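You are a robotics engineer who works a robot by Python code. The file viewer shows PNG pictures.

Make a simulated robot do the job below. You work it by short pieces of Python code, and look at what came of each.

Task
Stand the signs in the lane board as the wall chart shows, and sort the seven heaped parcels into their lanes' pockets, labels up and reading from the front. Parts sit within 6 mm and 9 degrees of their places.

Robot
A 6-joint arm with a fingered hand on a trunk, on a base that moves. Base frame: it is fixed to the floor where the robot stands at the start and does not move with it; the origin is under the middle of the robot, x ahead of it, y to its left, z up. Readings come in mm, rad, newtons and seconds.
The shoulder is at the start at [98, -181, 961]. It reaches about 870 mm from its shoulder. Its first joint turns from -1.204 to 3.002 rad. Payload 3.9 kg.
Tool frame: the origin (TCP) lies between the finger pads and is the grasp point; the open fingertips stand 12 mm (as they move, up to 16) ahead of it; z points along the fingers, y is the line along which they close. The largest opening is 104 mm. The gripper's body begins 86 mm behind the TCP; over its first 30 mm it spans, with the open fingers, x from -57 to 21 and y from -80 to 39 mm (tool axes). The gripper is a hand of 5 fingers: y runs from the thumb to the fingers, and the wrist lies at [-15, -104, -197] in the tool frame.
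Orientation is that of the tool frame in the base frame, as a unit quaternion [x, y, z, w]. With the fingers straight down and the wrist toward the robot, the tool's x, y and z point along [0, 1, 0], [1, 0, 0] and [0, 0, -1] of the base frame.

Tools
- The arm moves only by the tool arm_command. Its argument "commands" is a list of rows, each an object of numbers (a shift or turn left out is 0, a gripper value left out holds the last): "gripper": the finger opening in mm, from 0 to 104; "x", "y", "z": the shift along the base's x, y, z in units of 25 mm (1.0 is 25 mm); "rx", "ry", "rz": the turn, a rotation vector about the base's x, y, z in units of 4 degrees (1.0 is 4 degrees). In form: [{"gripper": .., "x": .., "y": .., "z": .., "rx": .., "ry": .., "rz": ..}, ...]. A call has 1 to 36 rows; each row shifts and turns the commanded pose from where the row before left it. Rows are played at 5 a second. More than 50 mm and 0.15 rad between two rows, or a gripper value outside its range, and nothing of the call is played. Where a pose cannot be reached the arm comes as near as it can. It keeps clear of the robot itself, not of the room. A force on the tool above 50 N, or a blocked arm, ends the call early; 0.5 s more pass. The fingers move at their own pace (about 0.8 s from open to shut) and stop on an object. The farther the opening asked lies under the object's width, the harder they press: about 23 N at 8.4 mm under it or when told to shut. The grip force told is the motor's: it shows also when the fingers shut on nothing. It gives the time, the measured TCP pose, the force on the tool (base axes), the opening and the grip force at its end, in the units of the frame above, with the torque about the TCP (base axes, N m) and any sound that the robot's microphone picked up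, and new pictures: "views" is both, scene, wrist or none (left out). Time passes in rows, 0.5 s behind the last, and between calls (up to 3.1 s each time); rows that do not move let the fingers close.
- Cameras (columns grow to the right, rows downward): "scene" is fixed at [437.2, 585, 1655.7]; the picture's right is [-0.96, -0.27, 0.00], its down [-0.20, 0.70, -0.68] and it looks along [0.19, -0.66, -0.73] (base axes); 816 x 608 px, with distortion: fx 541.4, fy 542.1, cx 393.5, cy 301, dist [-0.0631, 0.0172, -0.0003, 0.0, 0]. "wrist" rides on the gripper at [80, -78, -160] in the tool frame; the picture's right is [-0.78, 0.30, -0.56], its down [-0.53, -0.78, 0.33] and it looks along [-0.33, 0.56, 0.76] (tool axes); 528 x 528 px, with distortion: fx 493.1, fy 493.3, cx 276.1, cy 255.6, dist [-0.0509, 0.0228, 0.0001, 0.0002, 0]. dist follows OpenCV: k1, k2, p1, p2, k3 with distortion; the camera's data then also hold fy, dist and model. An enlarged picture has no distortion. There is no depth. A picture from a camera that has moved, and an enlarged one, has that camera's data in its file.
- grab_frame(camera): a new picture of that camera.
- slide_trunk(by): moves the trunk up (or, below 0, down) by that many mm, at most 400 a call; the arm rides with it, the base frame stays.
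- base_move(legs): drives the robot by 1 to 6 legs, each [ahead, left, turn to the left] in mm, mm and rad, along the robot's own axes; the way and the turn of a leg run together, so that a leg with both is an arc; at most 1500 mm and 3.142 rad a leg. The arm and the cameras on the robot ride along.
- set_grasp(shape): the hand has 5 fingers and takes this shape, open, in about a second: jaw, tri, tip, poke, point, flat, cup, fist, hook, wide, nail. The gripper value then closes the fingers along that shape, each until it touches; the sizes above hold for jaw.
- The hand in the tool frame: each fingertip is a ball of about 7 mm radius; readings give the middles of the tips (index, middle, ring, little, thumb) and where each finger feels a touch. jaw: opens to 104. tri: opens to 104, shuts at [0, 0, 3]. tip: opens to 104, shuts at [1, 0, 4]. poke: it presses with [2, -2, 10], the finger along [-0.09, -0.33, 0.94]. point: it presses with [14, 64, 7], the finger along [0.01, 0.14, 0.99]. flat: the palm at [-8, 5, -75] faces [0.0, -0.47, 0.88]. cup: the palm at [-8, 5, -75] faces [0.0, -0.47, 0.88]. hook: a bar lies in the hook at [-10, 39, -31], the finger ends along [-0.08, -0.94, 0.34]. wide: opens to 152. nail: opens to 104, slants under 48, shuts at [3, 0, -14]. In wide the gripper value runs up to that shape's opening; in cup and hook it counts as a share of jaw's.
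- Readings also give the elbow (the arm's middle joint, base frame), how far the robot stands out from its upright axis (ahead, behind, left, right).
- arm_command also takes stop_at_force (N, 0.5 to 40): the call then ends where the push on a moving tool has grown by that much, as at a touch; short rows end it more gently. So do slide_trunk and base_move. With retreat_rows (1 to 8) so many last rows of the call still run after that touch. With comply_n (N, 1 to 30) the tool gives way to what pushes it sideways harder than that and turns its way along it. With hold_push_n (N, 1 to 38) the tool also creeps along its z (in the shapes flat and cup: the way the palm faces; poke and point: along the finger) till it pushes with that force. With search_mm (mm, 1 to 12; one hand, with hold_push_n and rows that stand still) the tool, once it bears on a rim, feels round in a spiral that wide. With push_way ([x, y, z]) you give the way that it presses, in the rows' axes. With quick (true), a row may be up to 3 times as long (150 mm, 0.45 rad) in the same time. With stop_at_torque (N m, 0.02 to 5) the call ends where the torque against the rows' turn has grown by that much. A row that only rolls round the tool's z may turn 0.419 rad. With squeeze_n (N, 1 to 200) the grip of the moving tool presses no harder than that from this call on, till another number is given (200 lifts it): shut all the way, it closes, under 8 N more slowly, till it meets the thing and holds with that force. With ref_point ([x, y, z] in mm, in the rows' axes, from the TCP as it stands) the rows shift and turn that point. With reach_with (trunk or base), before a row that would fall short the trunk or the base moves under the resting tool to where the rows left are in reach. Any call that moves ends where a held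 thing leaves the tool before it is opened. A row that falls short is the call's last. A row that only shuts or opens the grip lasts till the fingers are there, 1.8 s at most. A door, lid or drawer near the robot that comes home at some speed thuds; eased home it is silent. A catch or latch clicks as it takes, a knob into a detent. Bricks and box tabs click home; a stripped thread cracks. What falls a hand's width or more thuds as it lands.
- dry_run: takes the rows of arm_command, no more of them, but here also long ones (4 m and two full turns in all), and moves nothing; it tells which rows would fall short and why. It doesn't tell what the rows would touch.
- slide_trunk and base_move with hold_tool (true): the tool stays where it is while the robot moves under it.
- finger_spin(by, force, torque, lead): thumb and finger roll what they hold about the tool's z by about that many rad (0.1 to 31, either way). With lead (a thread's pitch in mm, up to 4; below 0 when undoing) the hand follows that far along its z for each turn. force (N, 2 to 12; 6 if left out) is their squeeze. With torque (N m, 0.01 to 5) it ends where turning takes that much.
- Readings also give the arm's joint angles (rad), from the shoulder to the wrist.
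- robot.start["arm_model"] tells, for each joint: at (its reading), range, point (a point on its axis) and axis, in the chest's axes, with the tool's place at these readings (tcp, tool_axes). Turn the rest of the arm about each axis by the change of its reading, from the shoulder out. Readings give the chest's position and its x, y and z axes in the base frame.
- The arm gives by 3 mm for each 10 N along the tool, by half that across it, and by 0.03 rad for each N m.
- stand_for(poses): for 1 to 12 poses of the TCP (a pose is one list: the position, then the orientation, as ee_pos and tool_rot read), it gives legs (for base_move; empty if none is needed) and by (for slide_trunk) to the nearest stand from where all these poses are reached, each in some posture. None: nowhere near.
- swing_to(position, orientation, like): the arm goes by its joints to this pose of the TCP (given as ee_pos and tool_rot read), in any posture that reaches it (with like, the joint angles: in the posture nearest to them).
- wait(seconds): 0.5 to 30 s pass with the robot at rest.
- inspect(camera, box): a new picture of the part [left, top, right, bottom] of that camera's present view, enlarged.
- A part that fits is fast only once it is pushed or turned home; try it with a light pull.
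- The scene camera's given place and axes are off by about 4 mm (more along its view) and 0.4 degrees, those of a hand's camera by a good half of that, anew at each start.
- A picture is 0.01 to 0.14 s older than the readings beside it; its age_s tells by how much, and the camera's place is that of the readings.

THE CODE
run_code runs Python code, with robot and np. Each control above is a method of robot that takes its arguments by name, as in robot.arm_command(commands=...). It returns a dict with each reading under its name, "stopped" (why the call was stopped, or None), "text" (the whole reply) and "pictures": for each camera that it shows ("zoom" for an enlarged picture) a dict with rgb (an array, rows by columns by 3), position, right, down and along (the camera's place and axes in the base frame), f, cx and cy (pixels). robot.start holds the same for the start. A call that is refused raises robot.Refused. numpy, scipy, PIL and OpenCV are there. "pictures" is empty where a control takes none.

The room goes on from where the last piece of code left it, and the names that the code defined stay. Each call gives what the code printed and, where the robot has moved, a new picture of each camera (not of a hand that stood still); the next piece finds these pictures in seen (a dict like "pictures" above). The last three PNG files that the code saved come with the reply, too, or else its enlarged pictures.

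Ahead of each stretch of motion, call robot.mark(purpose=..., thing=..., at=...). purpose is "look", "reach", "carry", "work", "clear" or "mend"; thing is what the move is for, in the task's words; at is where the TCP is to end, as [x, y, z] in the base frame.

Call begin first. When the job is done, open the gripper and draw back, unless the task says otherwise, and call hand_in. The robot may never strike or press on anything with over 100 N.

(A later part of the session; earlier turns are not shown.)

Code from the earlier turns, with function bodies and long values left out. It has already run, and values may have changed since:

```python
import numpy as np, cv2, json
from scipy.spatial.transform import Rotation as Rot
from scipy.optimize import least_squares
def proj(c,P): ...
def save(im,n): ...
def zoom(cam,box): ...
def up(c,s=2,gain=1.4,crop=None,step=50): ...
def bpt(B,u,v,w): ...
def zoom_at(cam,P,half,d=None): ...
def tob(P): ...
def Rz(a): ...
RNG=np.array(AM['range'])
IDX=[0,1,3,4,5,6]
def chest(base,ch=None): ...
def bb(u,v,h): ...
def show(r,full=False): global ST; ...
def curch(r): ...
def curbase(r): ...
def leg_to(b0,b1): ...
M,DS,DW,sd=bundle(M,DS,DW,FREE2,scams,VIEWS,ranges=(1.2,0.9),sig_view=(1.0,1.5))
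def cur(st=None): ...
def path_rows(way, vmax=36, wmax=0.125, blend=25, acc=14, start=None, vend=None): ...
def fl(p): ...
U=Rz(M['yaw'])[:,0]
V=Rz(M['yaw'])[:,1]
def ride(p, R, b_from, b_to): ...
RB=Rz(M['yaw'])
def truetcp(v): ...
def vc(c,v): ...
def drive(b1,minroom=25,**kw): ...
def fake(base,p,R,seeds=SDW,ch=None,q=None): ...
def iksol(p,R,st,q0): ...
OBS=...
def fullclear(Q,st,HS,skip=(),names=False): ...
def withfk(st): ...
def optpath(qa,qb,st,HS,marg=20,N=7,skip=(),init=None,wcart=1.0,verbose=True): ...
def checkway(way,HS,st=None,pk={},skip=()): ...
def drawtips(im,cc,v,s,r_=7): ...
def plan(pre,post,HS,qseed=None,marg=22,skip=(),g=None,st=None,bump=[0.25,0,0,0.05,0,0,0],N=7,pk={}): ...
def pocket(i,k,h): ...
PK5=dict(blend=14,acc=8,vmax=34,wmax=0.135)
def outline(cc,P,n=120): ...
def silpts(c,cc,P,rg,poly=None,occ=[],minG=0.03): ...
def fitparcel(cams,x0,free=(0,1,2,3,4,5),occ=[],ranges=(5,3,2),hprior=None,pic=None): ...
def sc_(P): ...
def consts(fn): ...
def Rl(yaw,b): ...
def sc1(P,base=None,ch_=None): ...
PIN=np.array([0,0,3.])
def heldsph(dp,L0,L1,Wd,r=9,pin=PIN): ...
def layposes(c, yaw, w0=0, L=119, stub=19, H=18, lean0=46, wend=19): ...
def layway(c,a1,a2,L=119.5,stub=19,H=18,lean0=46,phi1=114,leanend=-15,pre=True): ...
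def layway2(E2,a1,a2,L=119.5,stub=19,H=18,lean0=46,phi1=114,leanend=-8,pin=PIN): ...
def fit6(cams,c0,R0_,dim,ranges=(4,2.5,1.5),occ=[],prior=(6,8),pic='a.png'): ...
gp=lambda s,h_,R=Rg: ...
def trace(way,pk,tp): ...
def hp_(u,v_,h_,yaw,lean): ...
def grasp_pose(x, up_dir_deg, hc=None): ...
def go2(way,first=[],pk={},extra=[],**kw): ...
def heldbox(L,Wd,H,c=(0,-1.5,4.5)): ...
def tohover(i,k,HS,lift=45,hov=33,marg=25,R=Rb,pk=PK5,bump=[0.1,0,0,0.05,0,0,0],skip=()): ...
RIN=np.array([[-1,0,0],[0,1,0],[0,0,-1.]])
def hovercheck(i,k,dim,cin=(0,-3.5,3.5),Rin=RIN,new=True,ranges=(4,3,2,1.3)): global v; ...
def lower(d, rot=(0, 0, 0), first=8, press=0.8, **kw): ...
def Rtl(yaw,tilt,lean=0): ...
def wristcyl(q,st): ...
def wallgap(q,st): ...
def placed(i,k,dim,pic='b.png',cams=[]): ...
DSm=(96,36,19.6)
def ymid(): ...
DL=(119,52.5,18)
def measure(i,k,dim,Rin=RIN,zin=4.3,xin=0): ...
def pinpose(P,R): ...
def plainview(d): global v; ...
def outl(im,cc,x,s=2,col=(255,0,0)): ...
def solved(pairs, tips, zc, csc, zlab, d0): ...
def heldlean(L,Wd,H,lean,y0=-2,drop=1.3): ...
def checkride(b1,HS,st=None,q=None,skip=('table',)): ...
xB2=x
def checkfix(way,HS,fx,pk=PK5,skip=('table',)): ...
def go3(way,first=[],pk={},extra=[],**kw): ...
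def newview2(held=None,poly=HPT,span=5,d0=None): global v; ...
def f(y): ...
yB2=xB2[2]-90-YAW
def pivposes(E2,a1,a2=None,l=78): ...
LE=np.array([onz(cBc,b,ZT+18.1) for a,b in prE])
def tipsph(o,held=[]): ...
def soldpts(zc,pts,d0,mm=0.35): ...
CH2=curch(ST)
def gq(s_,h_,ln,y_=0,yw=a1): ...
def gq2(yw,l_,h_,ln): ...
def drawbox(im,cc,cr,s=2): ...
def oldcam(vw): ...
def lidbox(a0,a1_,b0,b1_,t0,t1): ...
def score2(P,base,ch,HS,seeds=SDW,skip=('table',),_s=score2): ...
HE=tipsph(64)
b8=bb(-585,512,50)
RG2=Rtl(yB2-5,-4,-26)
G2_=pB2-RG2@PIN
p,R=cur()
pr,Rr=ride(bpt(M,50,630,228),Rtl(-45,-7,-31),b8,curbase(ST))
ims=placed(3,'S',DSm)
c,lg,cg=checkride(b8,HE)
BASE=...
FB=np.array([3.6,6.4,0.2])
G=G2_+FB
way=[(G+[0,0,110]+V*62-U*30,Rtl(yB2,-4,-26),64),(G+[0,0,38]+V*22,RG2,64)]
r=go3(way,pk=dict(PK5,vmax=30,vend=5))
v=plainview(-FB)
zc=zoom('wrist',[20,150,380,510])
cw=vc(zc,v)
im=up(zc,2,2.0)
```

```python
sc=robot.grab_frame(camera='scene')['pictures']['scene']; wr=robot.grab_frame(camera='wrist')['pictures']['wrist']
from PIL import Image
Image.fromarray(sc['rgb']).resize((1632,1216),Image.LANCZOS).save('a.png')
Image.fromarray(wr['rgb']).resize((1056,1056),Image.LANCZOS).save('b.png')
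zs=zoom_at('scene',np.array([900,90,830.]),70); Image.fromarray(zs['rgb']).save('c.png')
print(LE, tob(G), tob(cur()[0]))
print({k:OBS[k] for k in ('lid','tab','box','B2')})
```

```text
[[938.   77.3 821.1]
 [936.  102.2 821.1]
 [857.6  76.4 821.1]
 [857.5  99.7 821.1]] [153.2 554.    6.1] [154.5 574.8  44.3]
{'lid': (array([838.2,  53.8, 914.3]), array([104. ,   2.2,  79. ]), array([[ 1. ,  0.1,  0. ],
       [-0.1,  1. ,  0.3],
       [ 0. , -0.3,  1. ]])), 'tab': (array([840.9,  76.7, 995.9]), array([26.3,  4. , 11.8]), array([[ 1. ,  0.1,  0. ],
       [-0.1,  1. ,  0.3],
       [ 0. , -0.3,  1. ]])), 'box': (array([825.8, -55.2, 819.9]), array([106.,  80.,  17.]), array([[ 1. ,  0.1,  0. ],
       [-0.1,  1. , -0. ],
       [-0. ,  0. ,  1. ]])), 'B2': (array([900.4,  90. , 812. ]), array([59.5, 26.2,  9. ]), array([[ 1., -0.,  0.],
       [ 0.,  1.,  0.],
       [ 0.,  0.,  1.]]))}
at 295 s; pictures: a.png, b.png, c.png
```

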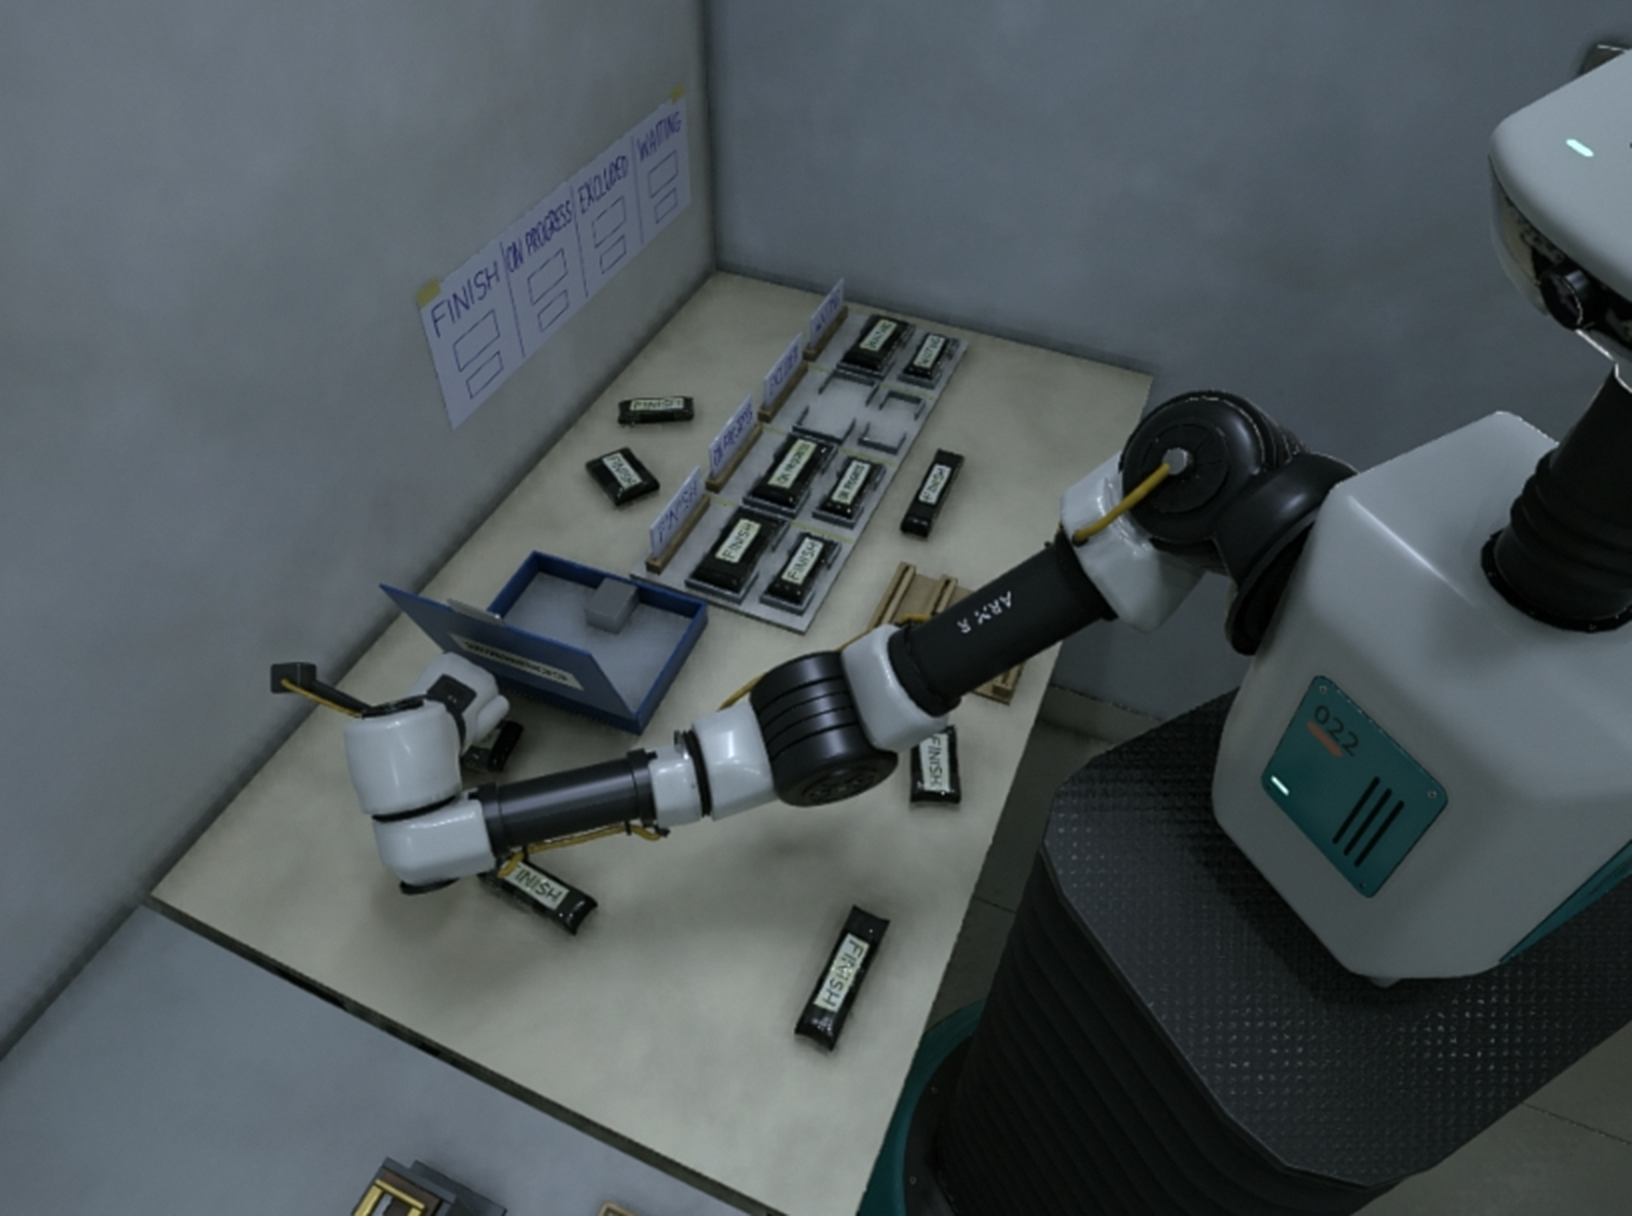

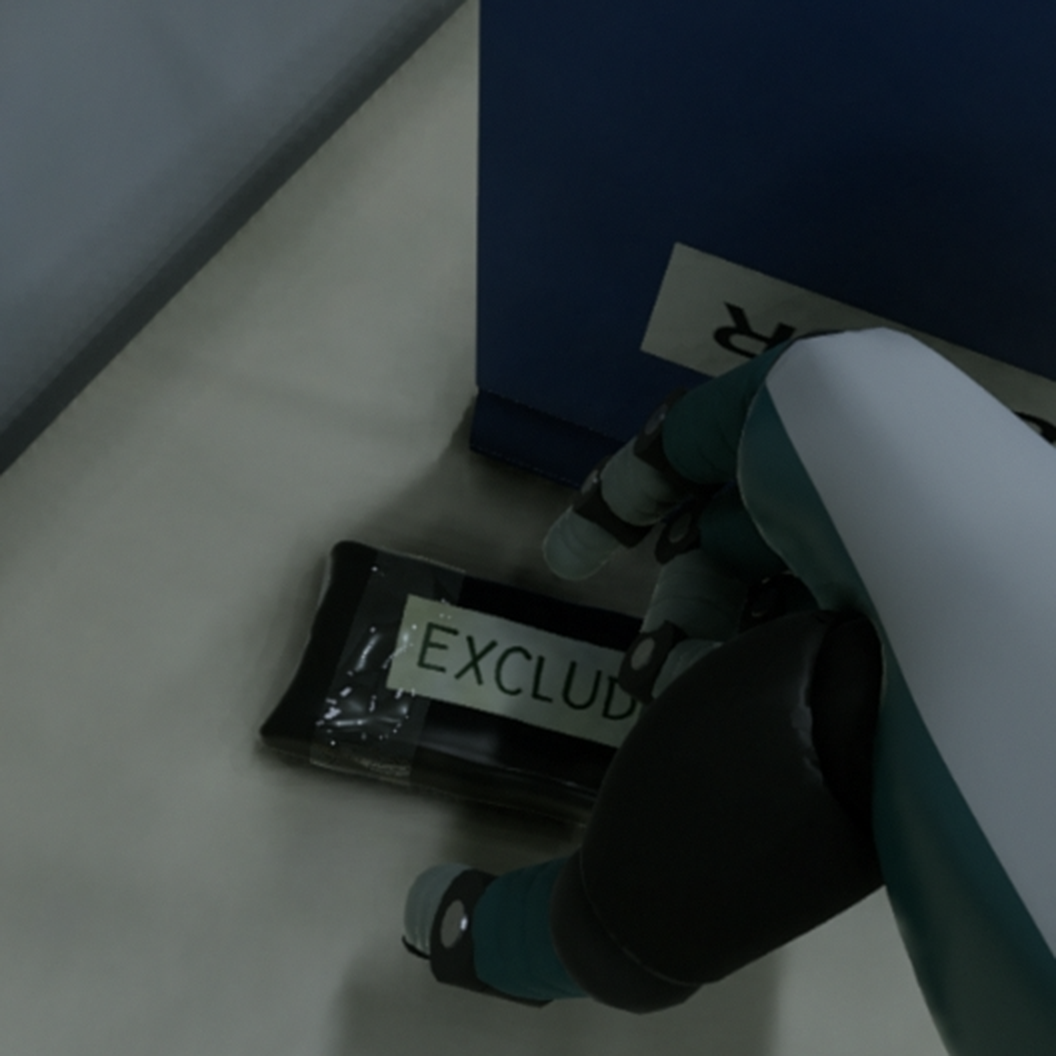

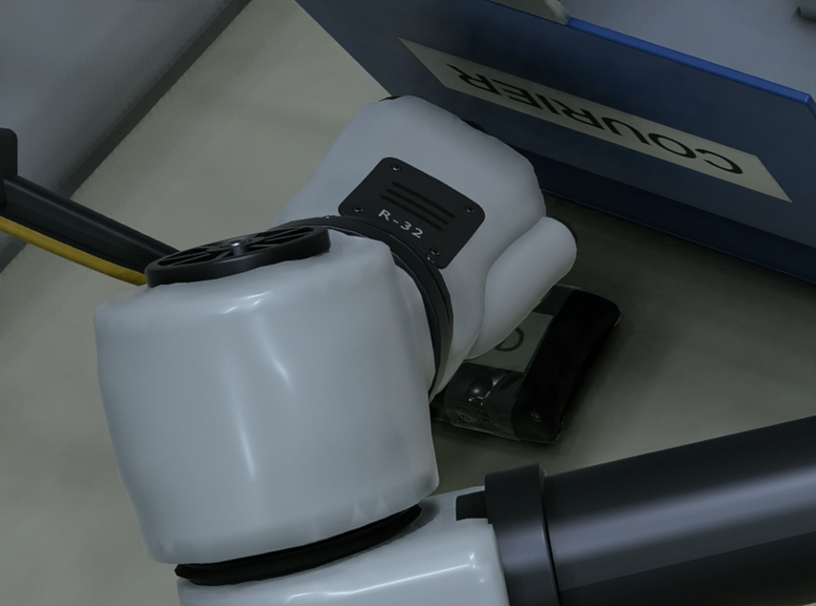

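```python
way=[(G+[0,0,20]+V*5,RG2,64),(G,RG2,64)]
PKS={'blend':8,'acc':5,'vmax':10,'wmax':0.1}
Q=checkfix(way,tipsph(64),FB,pk=PKS,skip=('table','B2'))
rows=path_rows(way,**PKS); print(len(rows)); print(robot.dry_run(commands=rows)['text'][:400])
# tip clearances to the parcel at grasp
Rp=Rz(xB2[2]); 
for t in (ST['fingertips'][0],ST['fingertips'][4]):
    for P_ in (G+[0,0,20]+V*5,G+[0,0,10]+V*2.5,G):
        print((Rp.T@(P_-FB+RG2@np.array(t)-[xB2[0],xB2[1],803])).round(1),end=' ')
    print()
```

```text
check: rows 6 ikerr 0.0 dq 0.02 margin 0.30 min clear 6 to lid (sphere 3, halfrow 8) self 104
6
every row is in reach
fingertips at the last pose, as now bent (base frame): [[904.0, 58.0, 815.0], [878.0, 105.0, 854.0], [860.0, 111.0, 854.0], [847.0, 113.0, 855.0], [911.0, 138.0, 811.0]]
[  1.  -34.4  32.5] [  0.6 -36.8  22.5] [  0.2 -39.3  12.5] 
[ 9.3 46.2 29. ] [ 8.8 43.8 19. ] [ 8.4 41.3  9. ]
at 295 s; pictures: scene, wrist
```

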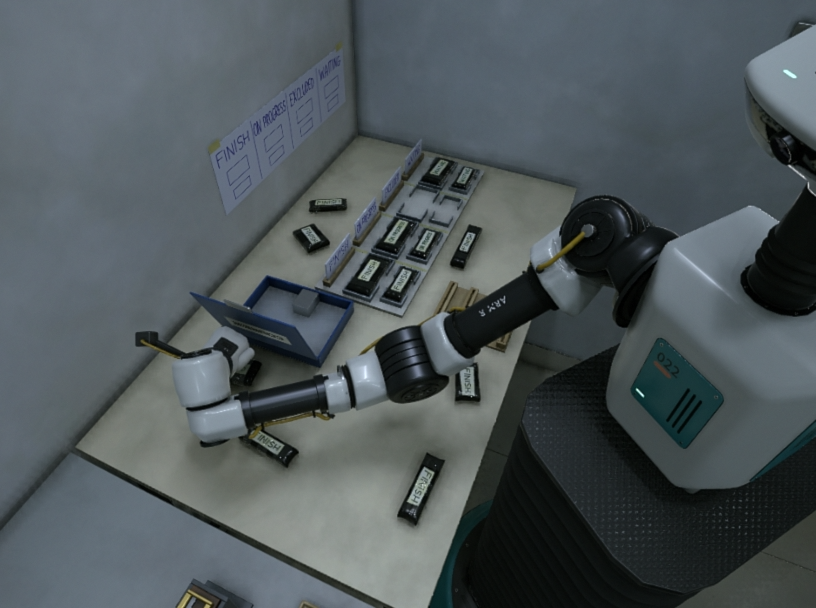

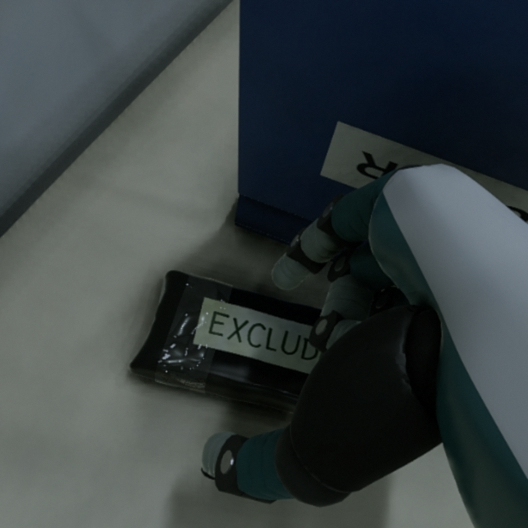

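```python
robot.mark(purpose='reach',thing='EXCLUDED parcel (large)',at=[float(a) for a in G])
G[2]+=0.4
r=go3([(G+[0,0,20]+V*5,RG2,64),(G,RG2,64)],pk=PKS,stop_at_force=3)
print(cur()[0]-G)
zs=zoom_at('scene',np.array([900,90,830.]),60); zc=zoom('wrist',[80,180,400,500])
```

```text
t 296.8 stop None | p [906.7, 95.9, 817.3] F [-0.5, -0.2, -0.2] w 64.7 ff 0.1 q [ 0.64  0.31  0.    0.89 -0.56 -1.63  2.35]
    joints allow a turn about the tool's z of: [0.698, -5.061]
    stops so far: 1
[-0.  -0.9 -0.1]
at 297 s; pictures: scene, wrist, 706_zoom.png, 707_zoom.png
```

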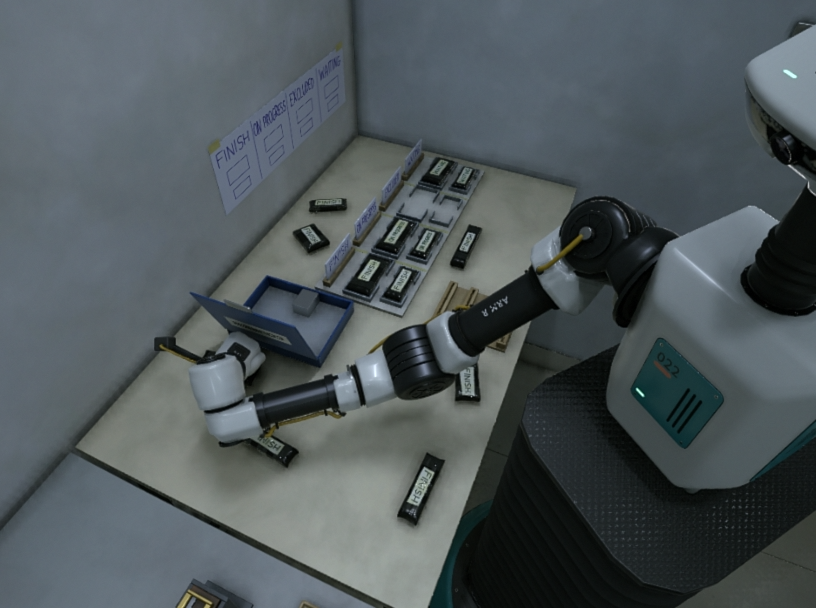

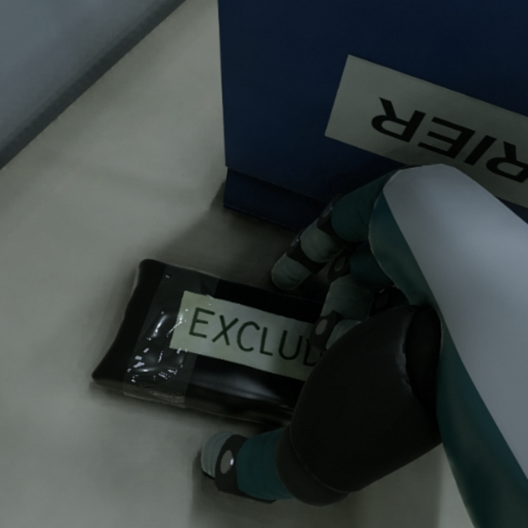

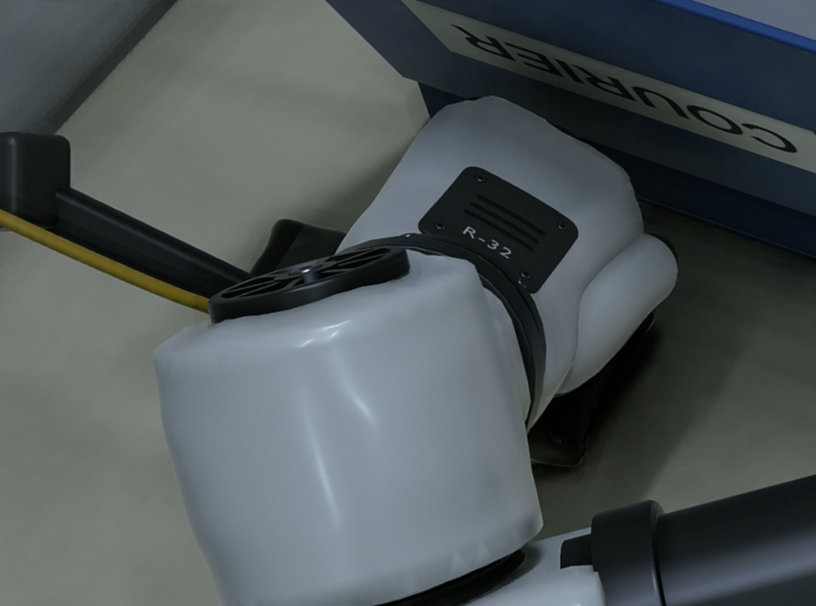

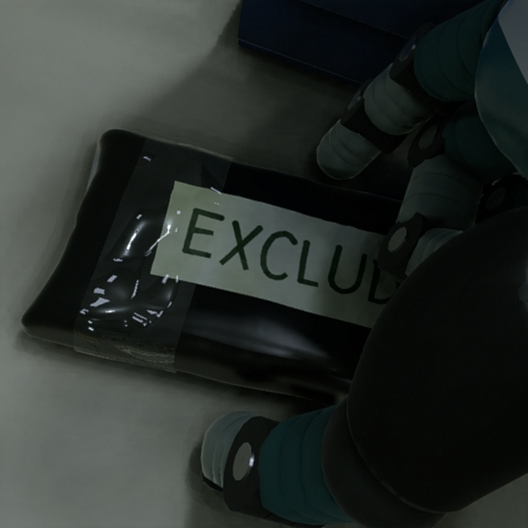

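```python
v=plainview(-FB); print([proj(vc(zc,v),P_).round(1) for P_ in LE[:2]])
FB2=soldpts(zc,[(LE[0],np.array([174.5,180.])),(LE[1],np.array([149.5,272.5]))],-FB,mm=0.25); print(FB2)
robot.mark(purpose='reach',thing='EXCLUDED parcel (large)',at=[float(a) for a in G])
r=show(robot.arm_command(commands=[{'gripper':0},{}],squeeze_n=6)); print(ST['fingertips'],ymid()); print(r['text'][:900])
zc=zoom('wrist',[80,180,400,500])
```

```text
[array([174.2, 182.8]), array([148.5, 275.9])]
d [-3.7 -5.7 -0.4] 0.4
[3.7 5.7 0.4]
t 298.1 stop None | p [906.2, 95.8, 818.1] F [-0.1, 1.1, 0.2] w 48.5 ff 5.8 q [ 0.65  0.31  0.    0.89 -0.56 -1.64  2.35]
    mean force: [-0.2, -0.01, -0.13]
    touch: [[-0.5, 25.1, 3.7], -, -, -, [0.2, -29.1, 4.4]]
    joints allow a turn about the tool's z of: [0.698, -5.061]
    stops so far: 1
[[-0.6, 30.2, 3.6], [-8.8, -2.7, -51.0], [-24.9, -6.4, -59.2], [-36.3, -7.4, -65.1], [-0.2, -35.4, 2.5]] -2.4999999999999996
t: 298.1
ee_pos: [906.2, 95.8, 818.1]
tool_rot: [0.973, -0.039, 0.225, 0.04]
wrist_force: [-0.1, 1.1, 0.2]
mean force: [-0.2, -0.01, -0.13]
moment: [-0.03, 0.0, -0.02]
width: 48.5
finger_force: 5.8
shape: tip
fingertips: [[-0.6, 30.2, 3.6], [-8.8, -2.7, -51.0], [-24.9, -6.4, -59.2], [-36.3, -7.4, -65.1], [-0.2, -35.4, 2.5]]
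touch: [[-0.5, 25.1, 3.7], -, -, -, [0.2, -29.1, 4.4]]
joint angles: [0.646, 0.312, 0.0, 0.888, -0.562, -1.635, 2.353]
elbow: [529.6, 107.1, 986.1]
joints allow a turn about the tool's z of: [0.698, -5.061]
trunk travel left (down, up): [-332.0, 125.0]
robot x, y, heading: [170.2, 166.5, 0.737]
stands out: [563.0, 326.0, 296.0, 579.0]
chest position: [161.8, 148.6, 1227.0]
chest axes: [[0.7354, 0.6762, -0.0441], [-0.6767, 0.7362, 0.0031], [0.0345, 0.0275, 0.999]]
stops so far: 1
at 298 s; pictures: scene, wrist, 710_zoom.png
```

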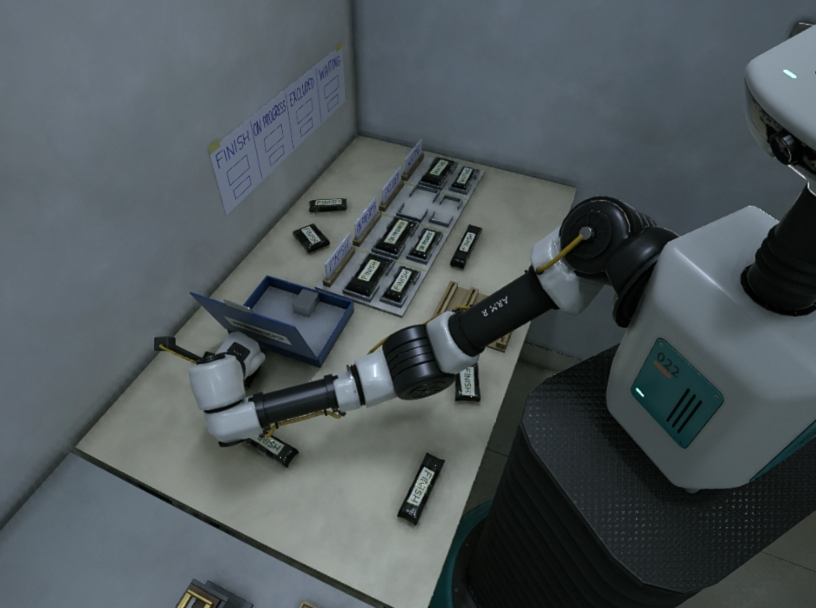

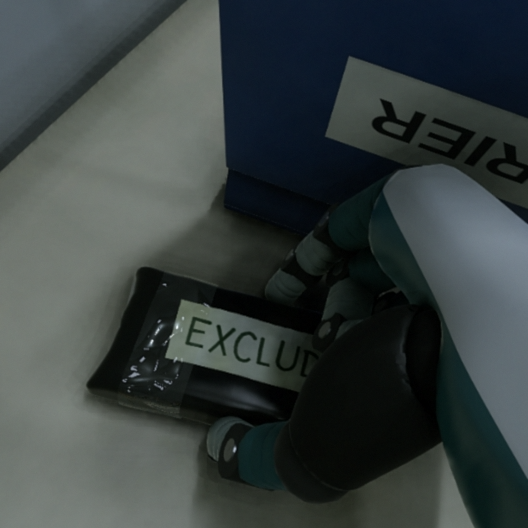

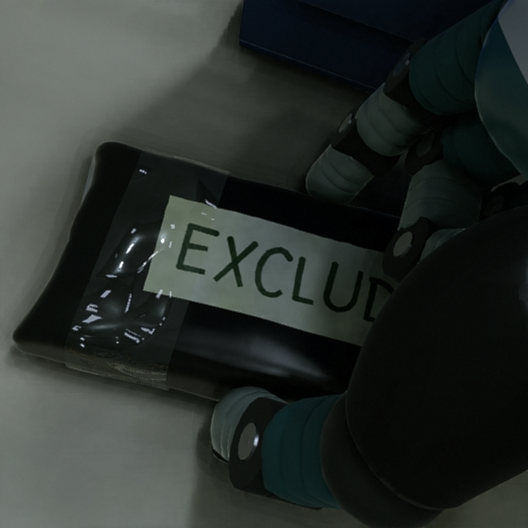

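```python
FB=FB2.copy(); v=plainview(-FB); cw=vc(zc,v)
Image.fromarray(zc['rgb']).resize((1584,1584),Image.LANCZOS).point(lambda a:min(255,int(255*(a/255)**0.6))).save('a.png')
c0=np.array([xB2[0],xB2[1],812.]); 
obs=[np.array([169.5,195.5]),np.array([143,290.])]
def mv(P_,y): return Rz(y[2])@(P_-c0)+c0+[y[0],y[1],0]
s=least_squares(lambda y:np.r_[np.concatenate([(proj(cw,mv(P_,y))-a)*0.25 for P_,a in zip(LE[:2],obs)]),y[2]/4],np.zeros(3)); print(s.x,s.fun)
pt,Rt=truetcp(v); 
for y in (s.x,):
    cP=mv(c0,y); RP=Rz(xB2[2]+y[2]); print('in hand',Rt.T@(cP-pt)); print((Rt.T@RP).round(3), np.degrees(Rot.from_matrix(Rt.T@RP@np.diag([1,-1,-1])).as_rotvec()))
```

```text
[ 1.8  5.6 -0. ] [ 0.  -0.1 -0.   0.1 -0. ]
in hand [-3.1 -5.7  4.5]
[[ 0.9 -0.1  0.4]
 [-0.1 -1.   0.1]
 [ 0.4 -0.1 -0.9]] [  5. -26.  -6.]
at 298 s; pictures: a.png
```

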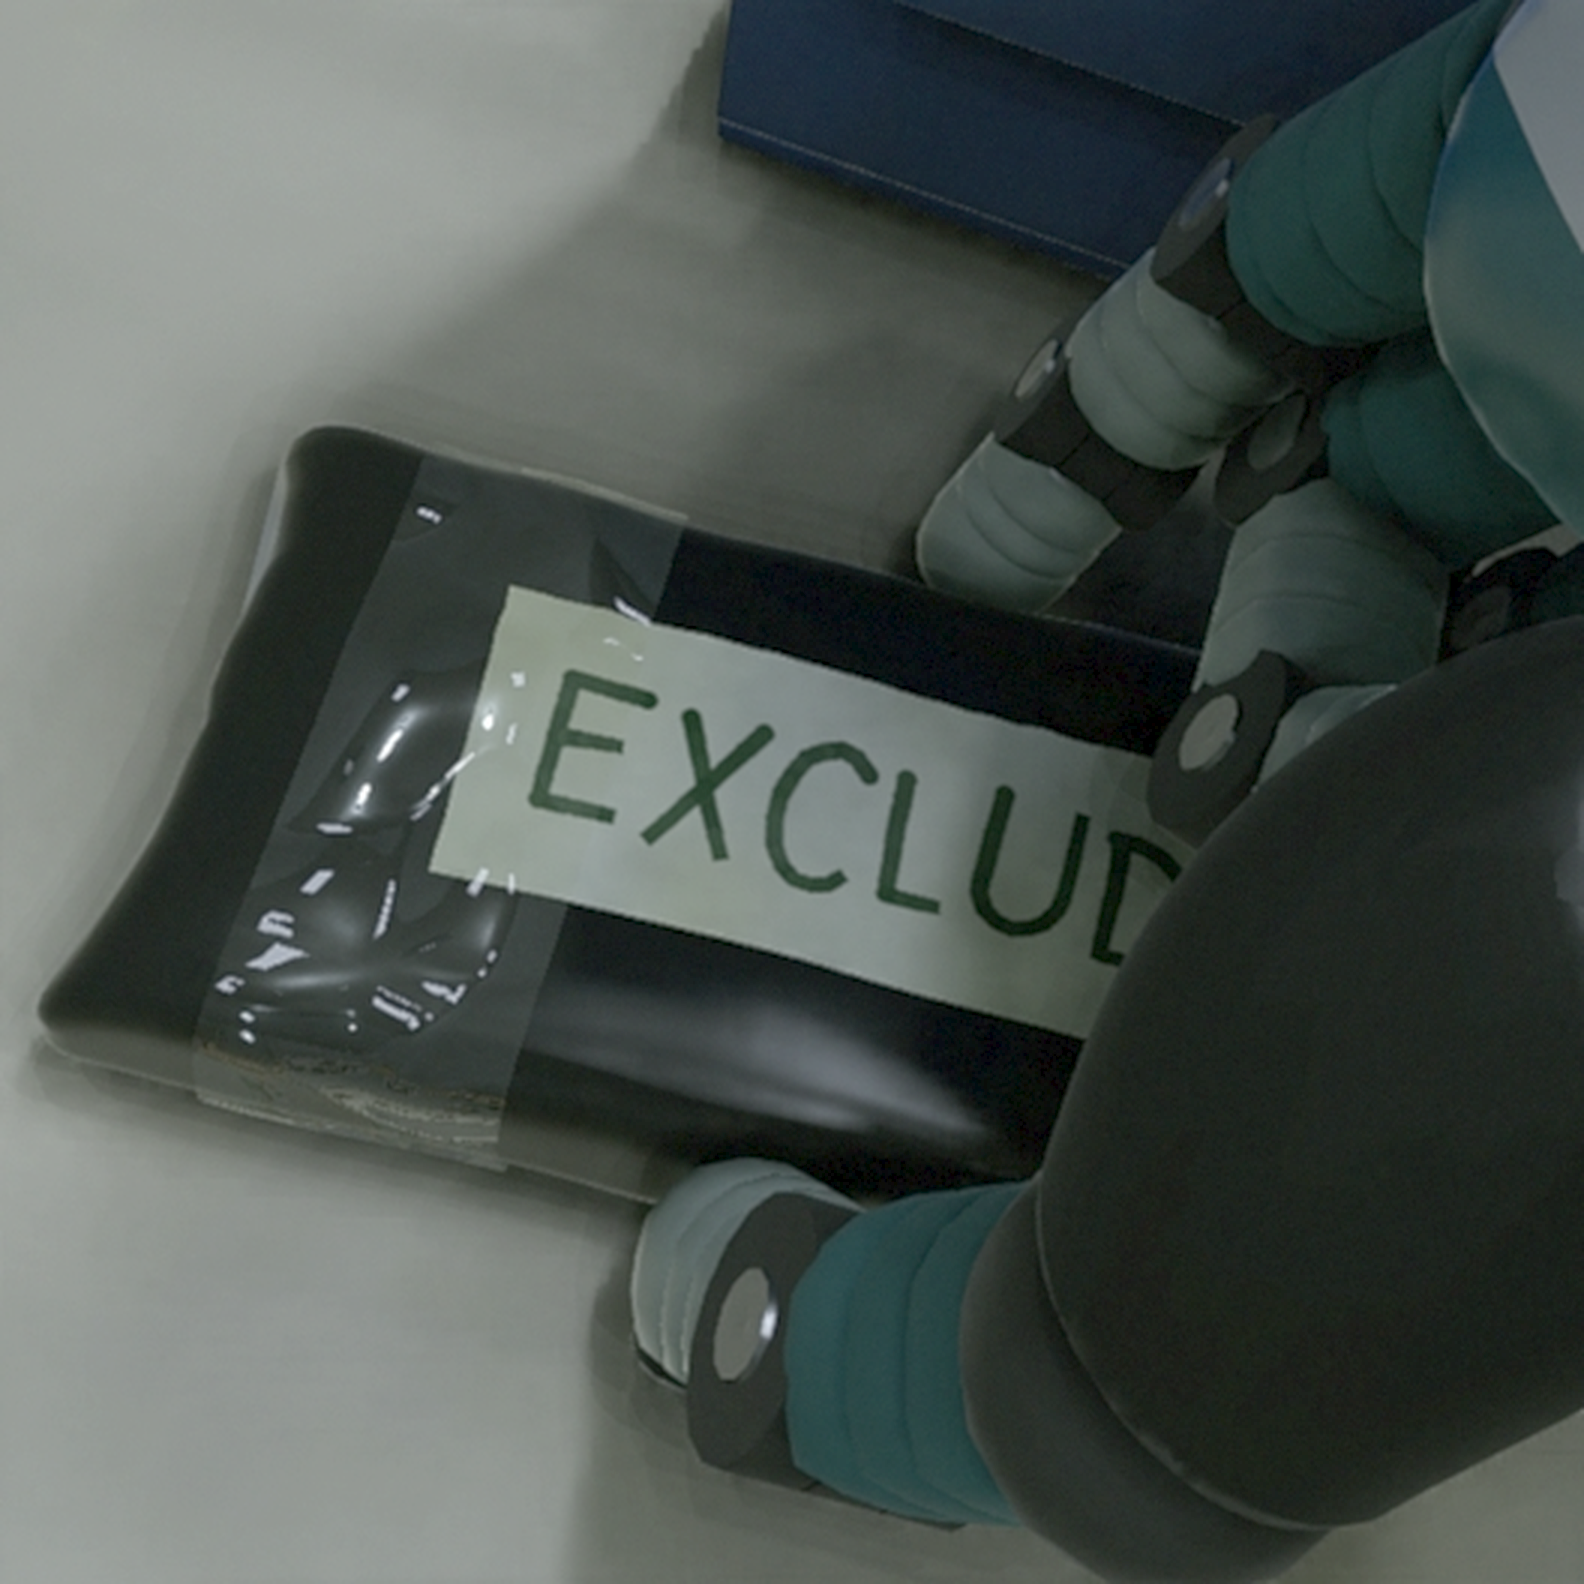

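```python
cinB=np.array([-3.1,-3.3,4.5]); RinB=Rt.T@RP@np.diag([-1,-1,1.])
LEin=np.array([Rt.T@(mv(P_,s.x)-pt) for P_ in LE]); print(LEin)
def heldS(cin,Rin,L,Wd,H):
    r=H/2; return [tuple(cin+Rin@[x,y,0])+(r,) for x in np.linspace(-L/2+r,L/2-r,5) for y in(-Wd/2+r,0,Wd/2-r)]
HB=tipsph(50,heldS(cinB,RinB,*DL)); OB2=OBS.pop('B2',None) or OB2
RT_=RB@np.array([[0,1,0],[-1,0,0],[0,0,1.]]); RPL=RT_@RinB.T; PPL=pocket(2,'L',9)-RPL@cinB
print('place',PPL,tob(PPL), np.degrees(Rot.from_matrix(RPL@Rtl(-5,-4,-26).T).as_rotvec()))
b1=bb(-608,335,8); b0=curbase(ST)
for hw in (0,25):
    sc_2=score2([(PPL+[0,0,hw],RPL)],b1,CH2,tipsph(50)); print(sc_2[0],np.round(sc_2[1],2))
print(RNG.T.round(2))
```

```text
[[ 35.3   4.   13.9]
 [ 32.  -20.6  10.6]
 [-36.7  12.3 -21. ]
 [-38.1 -10.9 -23.3]]
place [ 673.2 -501.4  825.5] [  8.2 -71.5  14.6] [ 0.2  0.1 -0.1]
[91.9] [[ 0.4  0.7  0.   1.2  1.1 -0.9  0. ]]
[116.9] [[ 0.4  0.8  0.   1.2  1.1 -1.   0.1]]
[[-1.1 -0.4  0.   0.  -2.9 -2.  -3. ]
 [ 3.   2.6  0.   2.5  2.9  2.   3. ]]
at 298 s; pictures: none, as the robot has not moved
```

```python
def fixst(fx):
    st=dict(ST); st['robot x, y, heading']=list(np.array(ST['robot x, y, heading'])-[fx[0],fx[1],0]); st['chest position']=list(np.array(ST['chest position'])-[fx[0],fx[1],0]); st['ee_pos']=list(np.array(ST['ee_pos'])-fx); return withfk(st)
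stF=fixst(FB); p0,R0=cur(stF); q0=np.array(ST['joint angles'])
print(stF['fkerr'])
qp=iksol(PPL+[0,0,25],RPL,fake(b1,PPL,RPL,ch=CH2,q=q0),[0.4,0.8,0,1.2,1.1,-1,0.1]); print('place q',qp.round(2))
for (u_,v_,w_) in [(50,625,230),(30,620,225),(10,620,222),(60,640,225)]:
  for yaw in (-45,-30,-15):
    for tl,ln in ((-4,-26),(-7,-26),(4,-26)):
        P_=bpt(M,u_,v_,w_); R_=Rtl(yaw,tl,ln); q=iksol(P_-stF['fkerr'],R_,stF,q0*0.5+qp*0.5)
        mg=np.minimum(q-RNG[:,0],RNG[:,1]-q)[IDX].min()
        print((u_,v_,w_),yaw,tl,ln,q.round(2).tolist(),'mg %.2f'%mg,end=' '); checkride(b1,HB,q=q)
```

```text
[ 2.3 -2.1 -2.1]
place q [ 0.4  0.8  0.   1.2  1.1 -1.   0.1]
IK err 111.92007671651558
(50, 625, 230) -45 -4 -26 [1.38, 0.07, 0.0, 0.06, -0.79, -2.01, 3.0] mg 0.00 ride: clear -12 to tab (sphere 29) at 0.25 leg 41 column 47
IK err 132.80941601031182
(50, 625, 230) -45 -7 -26 [1.37, 0.06, 0.0, 0.08, -0.82, -2.01, 3.0] mg 0.00 ride: clear -11 to tab (sphere 29) at 0.25 leg 41 column 47
IK err 106.50356461308736
(50, 625, 230) -45 4 -26 [1.15, 0.07, 0.0, 0.57, -0.94, -2.01, 3.0] mg 0.00 ride: clear -8 to tab (sphere 33) at 0.25 leg 41 column 47
IK err 90.24851994614818
(50, 625, 230) -30 -4 -26 [1.04, 0.06, 0.0, 0.73, -1.09, -2.01, 2.82] mg 0.00 ride: clear -1 to tab (sphere 32) at 0.25 leg 41 column 47
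IK err 96.09109191071423
(50, 625, 230) -30 -7 -26 [1.09, 0.06, 0.0, 0.62, -1.06, -2.01, 2.87] mg 0.00 ride: clear -4 to tab (sphere 32) at 0.25 leg 41 column 47
IK err 70.76711493370912
(50, 625, 230) -30 4 -26 [0.94, 0.05, 0.0, 0.96, -1.12, -2.01, 2.71] mg 0.00 ride: clear 3 to tab (sphere 34) at 0.20 leg 41 column 47
IK err 42.58843824290478
(50, 625, 230) -15 -4 -26 [0.85, 0.05, 0.0, 1.08, -1.22, -2.01, 2.52] mg 0.00 ride: clear 7 to tab (sphere 33) at 0.20 leg 41 column 47
IK err 50.51293394163376
(50, 625, 230) -15 -7 -26 [0.88, 0.05, 0.0, 1.01, -1.22, -2.01, 2.55] mg 0.00 ride: clear 5 to tab (sphere 33) at 0.20 leg 41 column 47
IK err 22.040243492033976
(50, 625, 230) -15 4 -26 [0.78, 0.04, 0.0, 1.26, -1.18, -2.01, 2.46] mg 0.00 ride: clear 15 to tab (sphere 30) at 0.20 leg 41 column 47
IK err 134.98854050838148
(30, 620, 225) -45 -4 -26 [1.21, 0.05, 0.0, 0.39, -0.89, -2.01, 3.0] mg 0.00 ride: clear -12 to tab (sphere 34) at 0.25 leg 41 column 47
IK err 135.3789330359407
(30, 620, 225) -45 -7 -26 [1.31, 0.05, 0.0, 0.18, -0.82, -2.01, 3.0] mg 0.00 ride: clear -12 to tab (sphere 30) at 0.25 leg 41 column 47
IK err 123.58944957413864
(30, 620, 225) -45 4 -26 [1.06, 0.05, 0.0, 0.74, -0.99, -2.01, 3.0] mg 0.00 ride: clear -4 to tab (sphere 33) at 0.25 leg 41 column 47
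IK err 102.11736021430467
(30, 620, 225) -30 -4 -26 [0.97, 0.04, 0.0, 0.86, -1.14, -2.01, 2.76] mg 0.00 ride: clear -1 to tab (sphere 32) at 0.25 leg 41 column 47
IK err 109.77523212528186
(30, 620, 225) -30 -7 -26 [1.01, 0.04, 0.0, 0.77, -1.12, -2.01, 2.8] mg 0.00 ride: clear -4 to tab (sphere 33) at 0.25 leg 41 column 47
IK err 79.78500059458261
(30, 620, 225) -30 4 -26 [0.87, 0.03, 0.0, 1.07, -1.16, -2.01, 2.67] mg 0.00 ride: clear 3 to tab (sphere 32) at 0.25 leg 41 column 47
IK err 49.29711066199539
(30, 620, 225) -15 -4 -26 [0.79, 0.02, 0.0, 1.17, -1.25, -2.01, 2.48] mg 0.00 ride: clear 13 to tab (sphere 30) at 0.20 leg 41 column 47
IK err 57.71315189900257
(30, 620, 225) -15 -7 -26 [0.82, 0.02, 0.0, 1.1, -1.26, -2.01, 2.51] mg 0.00 ride: clear 9 to tab (sphere 32) at 0.25 leg 41 column 47
IK err 27.575333606538067
(30, 620, 225) -15 4 -26 [0.73, 0.02, 0.0, 1.34, -1.21, -2.01, 2.43] mg 0.00 ride: clear 16 to lid (sphere 33) at 0.20 leg 41 column 47
IK err 153.20294039123118
(10, 620, 222) -45 -4 -26 [1.13, 0.02, 0.0, 0.56, -0.95, -2.01, 3.0] mg 0.00 ride: clear -11 to tab (sphere 32) at 0.30 leg 41 column 47
IK err 156.99159916600814
(10, 620, 222) -45 -7 -26 [1.19, 0.03, 0.0, 0.42, -0.9, -2.01, 3.0] mg 0.00 ride: clear -11 to tab (sphere 31) at 0.25 leg 41 column 47
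IK err 136.9012824503493
(10, 620, 222) -45 4 -26 [1.01, 0.02, 0.0, 0.84, -1.05, -2.01, 2.95] mg 0.00 ride: clear -7 to tab (sphere 34) at 0.25 leg 41 column 47
IK err 111.8580184213298
(10, 620, 222) -30 -4 -26 [0.92, 0.01, 0.0, 0.95, -1.19, -2.01, 2.72] mg 0.00 ride: clear -2 to tab (sphere 33) at 0.25 leg 41 column 47
IK err 120.65219605060176
(10, 620, 222) -30 -7 -26 [0.95, 0.01, 0.0, 0.86, -1.18, -2.01, 2.76] mg 0.00 ride: clear -5 to tab (sphere 33) at 0.25 leg 41 column 47
IK err 87.27602716267864
(10, 620, 222) -30 4 -26 [0.83, -0.0, 0.0, 1.14, -1.21, -2.01, 2.64] mg 0.00 ride: clear 7 to tab (sphere 32) at 0.25 leg 41 column 47
IK err 54.88743511524714
(10, 620, 222) -15 -4 -26 [0.75, -0.01, 0.0, 1.24, -1.3, -2.01, 2.46] mg 0.00 ride: clear 16 to lid (sphere 32) at 0.25 leg 41 column 47
IK err 63.85684796124428
(10, 620, 222) -15 -7 -26 [0.78, -0.01, 0.0, 1.17, -1.31, -2.01, 2.48] mg 0.00 ride: clear 14 to tab (sphere 29) at 0.25 leg 41 column 47
IK err 31.698239585316273
(10, 620, 222) -15 4 -26 [0.69, -0.02, 0.0, 1.4, -1.26, -2.01, 2.41] mg 0.00 ride: clear 15 to lid (sphere 33) at 0.20 leg 41 column 47
IK err 131.88873743453155
(60, 640, 225) -45 -4 -26 [1.35, 0.05, 0.0, 0.12, -0.83, -2.01, 3.0] mg 0.00 ride: clear -9 to tab (sphere 34) at 0.25 leg 41 column 47
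IK err 114.2557556185489
(60, 640, 225) -45 -7 -26 [1.5, 0.05, 0.0, 0.03, -0.78, -2.01, 3.0] mg 0.00 ride: clear 34 to tab (sphere 32) at 0.30 leg 41 column 47
IK err 92.22005752992452
(60, 640, 225) -45 4 -26 [1.25, 0.06, 0.0, 0.33, -0.87, -2.01, 3.0] mg 0.00 ride: clear -10 to tab (sphere 34) at 0.25 leg 41 column 47
IK err 77.3768721433717
(60, 640, 225) -30 -4 -26 [1.12, 0.05, 0.0, 0.55, -1.02, -2.01, 2.93] mg 0.00 ride: clear -12 to tab (sphere 33) at 0.25 leg 41 column 47
IK err 79.00401594340963
(60, 640, 225) -30 -7 -26 [1.19, 0.05, 0.0, 0.4, -0.98, -2.01, 3.0] mg 0.00 ride: clear -10 to tab (sphere 33) at 0.25 leg 41 column 47
IK err 61.926255339318004
(60, 640, 225) -30 4 -26 [0.99, 0.04, 0.0, 0.84, -1.08, -2.01, 2.79] mg 0.00 ride: clear -4 to tab (sphere 33) at 0.25 leg 41 column 47
IK err 36.50108288781509
(60, 640, 225) -15 -4 -26 [0.9, 0.04, 0.0, 0.96, -1.19, -2.01, 2.59] mg 0.00 ride: clear -6 to tab (sphere 32) at 0.25 leg 41 column 47
IK err 44.273743937767044
(60, 640, 225) -15 -7 -26 [0.94, 0.04, 0.0, 0.88, -1.19, -2.01, 2.63] mg 0.00 ride: clear -7 to tab (sphere 32) at 0.25 leg 41 column 47
IK err 15.813518948327108
(60, 640, 225) -15 4 -26 [0.82, 0.03, 0.0, 1.16, -1.16, -2.01, 2.52] mg 0.00 ride: clear 2 to tab (sphere 32) at 0.25 leg 41 column 47
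at 298 s; pictures: none, as the robot has not moved
```

```python
def ridestates(b0,b1,ch,n=17):
    leg=leg_to(b0,b1); out=[]
    for s_ in np.linspace(0,1,n):
        th=leg[2]*s_; Vm=np.array([[np.sin(th),-(1-np.cos(th))],[1-np.cos(th),np.sin(th)]])/leg[2] if abs(leg[2])>1e-3 else np.eye(2)*s_
        d=Rz(b0[2])[:2,:2]@Vm@leg[:2]; b=(b0[0]+d[0],b0[1]+d[1],b0[2]+np.degrees(th)); pc,Rc=chest(b,ch)
        out.append({'robot x, y, heading':[b[0],b[1],np.radians(b[2])],'chest position':list(pc),'chest axes':Rc.T.tolist()})
    return out
SS=ridestates(curbase(stF),b1,curch(ST),25)
ql=iksol(p0+V*21+[0,0,38]-stF['fkerr'],R0,stF,q0)
def costq(x,marg=28,wt=1.0):
    q=np.zeros(7); q[IDX]=x; D=[];sm=[]
    for s2 in SS:
        d,sf,p,R=fullclear(q[None],s2,HB,('table',)); D.append(d.min()); sm.append(sf[0])
    mg=np.minimum(q-RNG[:,0],RNG[:,1]-q)[IDX]; up_=(R[0]@RinB)[:,2]
    return np.r_[(q-ql)[IDX]*1.0,(q-qp)[IDX]*1.0,np.maximum(0,marg-np.array(D))/4,np.maximum(0,25-sm[0])/4,np.maximum(0,0.14-mg)*30,up_[:2]*3*wt]
res=[]
for init in ([0.7,0.1,0,1.3,-1.1,-1.8,2.3],[0.5,0.6,0,1.2,0,-1.5,1.2],[0.6,0.9,0,1.2,1.1,-1.5,0.5],[0.6,0.3,0,1.7,-0.5,-1.7,2.0]):
    so=least_squares(costq,np.array(init)[IDX],max_nfev=40); q=np.zeros(7); q[IDX]=so.x
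    d,sf,p,R=fullclear(q[None],SS[0],HB,('table',)); Rp_=RB.T@R[0]@RinB
    print('cost %.2f'%so.cost,q.round(2).tolist(),tob(p[0]).round(),'up',Rp_[:,2].round(2).tolist(),'yaw %.0f'%np.degrees(np.arctan2(Rp_[0,0],-Rp_[1,0])),end=' '); checkride(b1,HB,q=q); res.append(q)
print(ql.round(2).tolist(),qp.round(2).tolist())
```

```text
cost 4.55 [0.98, 0.29, 0.0, 1.02, -0.68, -1.79, 2.11] [185. 623. 233.] up [-0.15, -0.1, 0.98] yaw -77 ride: clear 29 to lid (sphere 34) at 0.10 leg 41 column 47
cost 4.78 [-0.33, 0.76, 0.0, 2.34, 0.37, -1.16, 1.28] [-112.  623.   67.] up [0.12, 0.04, 0.99] yaw 26 ride: clear 24 to lid (sphere 3) at 0.25 leg 41 column 47
cost 2.39 [0.7, 0.75, 0.0, 1.38, 0.35, -1.33, 1.04] [229. 599. 218.] up [0.02, -0.0, 1.0] yaw -4 ride: clear 25 to wallB (sphere 3) at 0.15 leg 41 column 47
cost 2.38 [0.74, 0.67, 0.0, 1.36, 0.12, -1.46, 1.24] [228. 587. 218.] up [0.05, -0.0, 1.0] yaw -19 ride: clear 25 to wallB (sphere 22) at 0.20 leg 41 column 47
[0.71, 0.29, 0.0, 0.92, -0.59, -1.71, 2.3] [0.42, 0.78, 0.0, 1.25, 1.13, -0.99, 0.08]
at 298 s; pictures: none, as the robot has not moved
```

```python
def costq2(x,marg=28,mw=55):
    q=np.zeros(7); q[IDX]=x; D=[];W_=[]
    for s2 in SS:
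        d,sf,p,R=fullclear(q[None],s2,HB,('table',)); D.append(d.min())
        W_.append(fullclear(q[None],s2,HB,tuple(k for k in OBS if k!='wallB'))[0].min())
    mg=np.minimum(q-RNG[:,0],RNG[:,1]-q)[IDX]; up_=(R[0]@RinB)[:,2]
    return np.r_[(q-ql)[IDX],(q-qp)[IDX],np.maximum(0,marg-np.array(D))/3,np.maximum(0,mw-np.array(W_))/6,np.maximum(0,25-sf[0])/4,np.maximum(0,0.16-mg)*30,up_[:2]*3]
so=least_squares(costq2,res[3][IDX],max_nfev=60); qr=np.zeros(7); qr[IDX]=so.x
d,sf,p,R=fullclear(qr[None],stF,HB,('table',)); PR,RR_=p[0],R[0]; Rp_=RB.T@RR_@RinB
print('cost %.2f'%so.cost,qr.round(2).tolist(),tob(PR).round(),'up',Rp_[:,2].round(2).tolist(),'yaw %.0f'%np.degrees(np.arctan2(Rp_[0,0],-Rp_[1,0])),end=' '); checkride(b1,HB,q=qr,st=stF)
pre=[(p0+V*6+[0,0,14],R0),(p0+V*24+[0,0,42],R0)]
ql=iksol(pre[-1][0]-stF['fkerr'],R0,stF,q0)
wy,Q=optpath(ql,qr,stF,HB,marg=28,skip=('table',),init=[ql,(ql+qr)/2+[0,0.15,0,0,0,0,0],qr],N=6)
wayM=pre+wy+[(PR,RR_)]
PKL={'blend':12,'acc':7,'vmax':28,'wmax':0.125}
Qc=checkway(wayM,HB,stF,PKL,('table',))
D,_,pp,RRs=fullclear(Qc,stF,HB,('table',))
for a,b,c_,q in list(zip(pp,D,RRs,Qc))[::2]: print(tob(a).round(),'clear %.0f'%b.min(),int(b.argmin())-7,(RB.T@c_@RinB)[:,2].round(2).tolist(),q.round(2).tolist())
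```

```text
cost 2.41 [0.69, 0.66, 0.0, 1.48, 0.21, -1.45, 1.15] [204. 621. 219.] up [0.03, -0.0, 1.0] yaw -9 ride: clear 28 to lid (sphere 29) at 0.10 leg 47 column 50
opt cost 2.7 min clear mid 28 self 102 len 240 [[165.0, 620.0, 82.0], [164.0, 657.0, 144.0], [165.0, 650.0, 183.0], [185.0, 633.0, 202.0]]
check: rows 18 ikerr 0.0 dq 0.15 margin 0.30 min clear 10 to lid (sphere 3, halfrow 0) self 101
[150. 547.   7.] clear 10 3 [-0.0, -0.0, 1.0] [0.65, 0.31, 0.0, 0.89, -0.56, -1.64, 2.35]
[150. 549.  13.] clear 11 3 [-0.0, -0.0, 1.0] [0.65, 0.31, 0.0, 0.9, -0.56, -1.65, 2.34]
[150. 555.  24.] clear 13 3 [-0.0, -0.0, 1.0] [0.67, 0.31, 0.0, 0.91, -0.57, -1.67, 2.32]
[150. 566.  41.] clear 18 3 [-0.0, -0.0, 1.0] [0.7, 0.29, 0.0, 0.92, -0.59, -1.7, 2.3]
[155. 583.  55.] clear 25 7 [-0.01, -0.05, 1.0] [0.69, 0.3, 0.0, 1.0, -0.56, -1.68, 2.24]
[160. 597.  64.] clear 28 17 [-0.03, -0.11, 0.99] [0.66, 0.31, 0.0, 1.1, -0.51, -1.63, 2.18]
[164. 613.  76.] clear 30 17 [-0.04, -0.16, 0.99] [0.63, 0.32, 0.0, 1.19, -0.46, -1.58, 2.12]
[166. 626.  89.] clear 30 17 [-0.05, -0.2, 0.98] [0.59, 0.33, 0.0, 1.27, -0.42, -1.53, 2.06]
[167. 637. 103.] clear 29 17 [-0.06, -0.24, 0.97] [0.56, 0.35, 0.0, 1.36, -0.37, -1.48, 1.99]
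[165. 648. 119.] clear 29 17 [-0.08, -0.26, 0.96] [0.53, 0.37, 0.0, 1.44, -0.32, -1.43, 1.93]
[164. 655. 134.] clear 29 17 [-0.09, -0.28, 0.96] [0.5, 0.4, 0.0, 1.51, -0.26, -1.37, 1.85]
[163. 658. 149.] clear 29 17 [-0.11, -0.28, 0.95] [0.47, 0.43, 0.0, 1.57, -0.21, -1.32, 1.77]
[162. 659. 163.] clear 30 17 [-0.13, -0.26, 0.96] [0.44, 0.48, 0.0, 1.63, -0.15, -1.28, 1.69]
[164. 653. 175.] clear 30 9 [-0.15, -0.22, 0.96] [0.42, 0.53, 0.0, 1.66, -0.09, -1.25, 1.6]
[170. 645. 188.] clear 39 17 [-0.16, -0.16, 0.97] [0.42, 0.59, 0.0, 1.68, -0.02, -1.24, 1.48]
[185. 634. 202.] clear 43 34 [-0.13, -0.08, 0.99] [0.49, 0.64, 0.0, 1.64, 0.08, -1.29, 1.33]
[196. 626. 211.] clear 41 34 [-0.05, -0.03, 1.0] [0.59, 0.66, 0.0, 1.56, 0.15, -1.37, 1.23]
[201. 622. 216.] clear 42 34 [-0.0, -0.01, 1.0] [0.65, 0.66, 0.0, 1.51, 0.19, -1.42, 1.18]
[203. 621. 219.] clear 43 34 [0.03, -0.0, 1.0] [0.69, 0.66, 0.0, 1.48, 0.21, -1.45, 1.15]
at 298 s; pictures: none, as the robot has not moved
```

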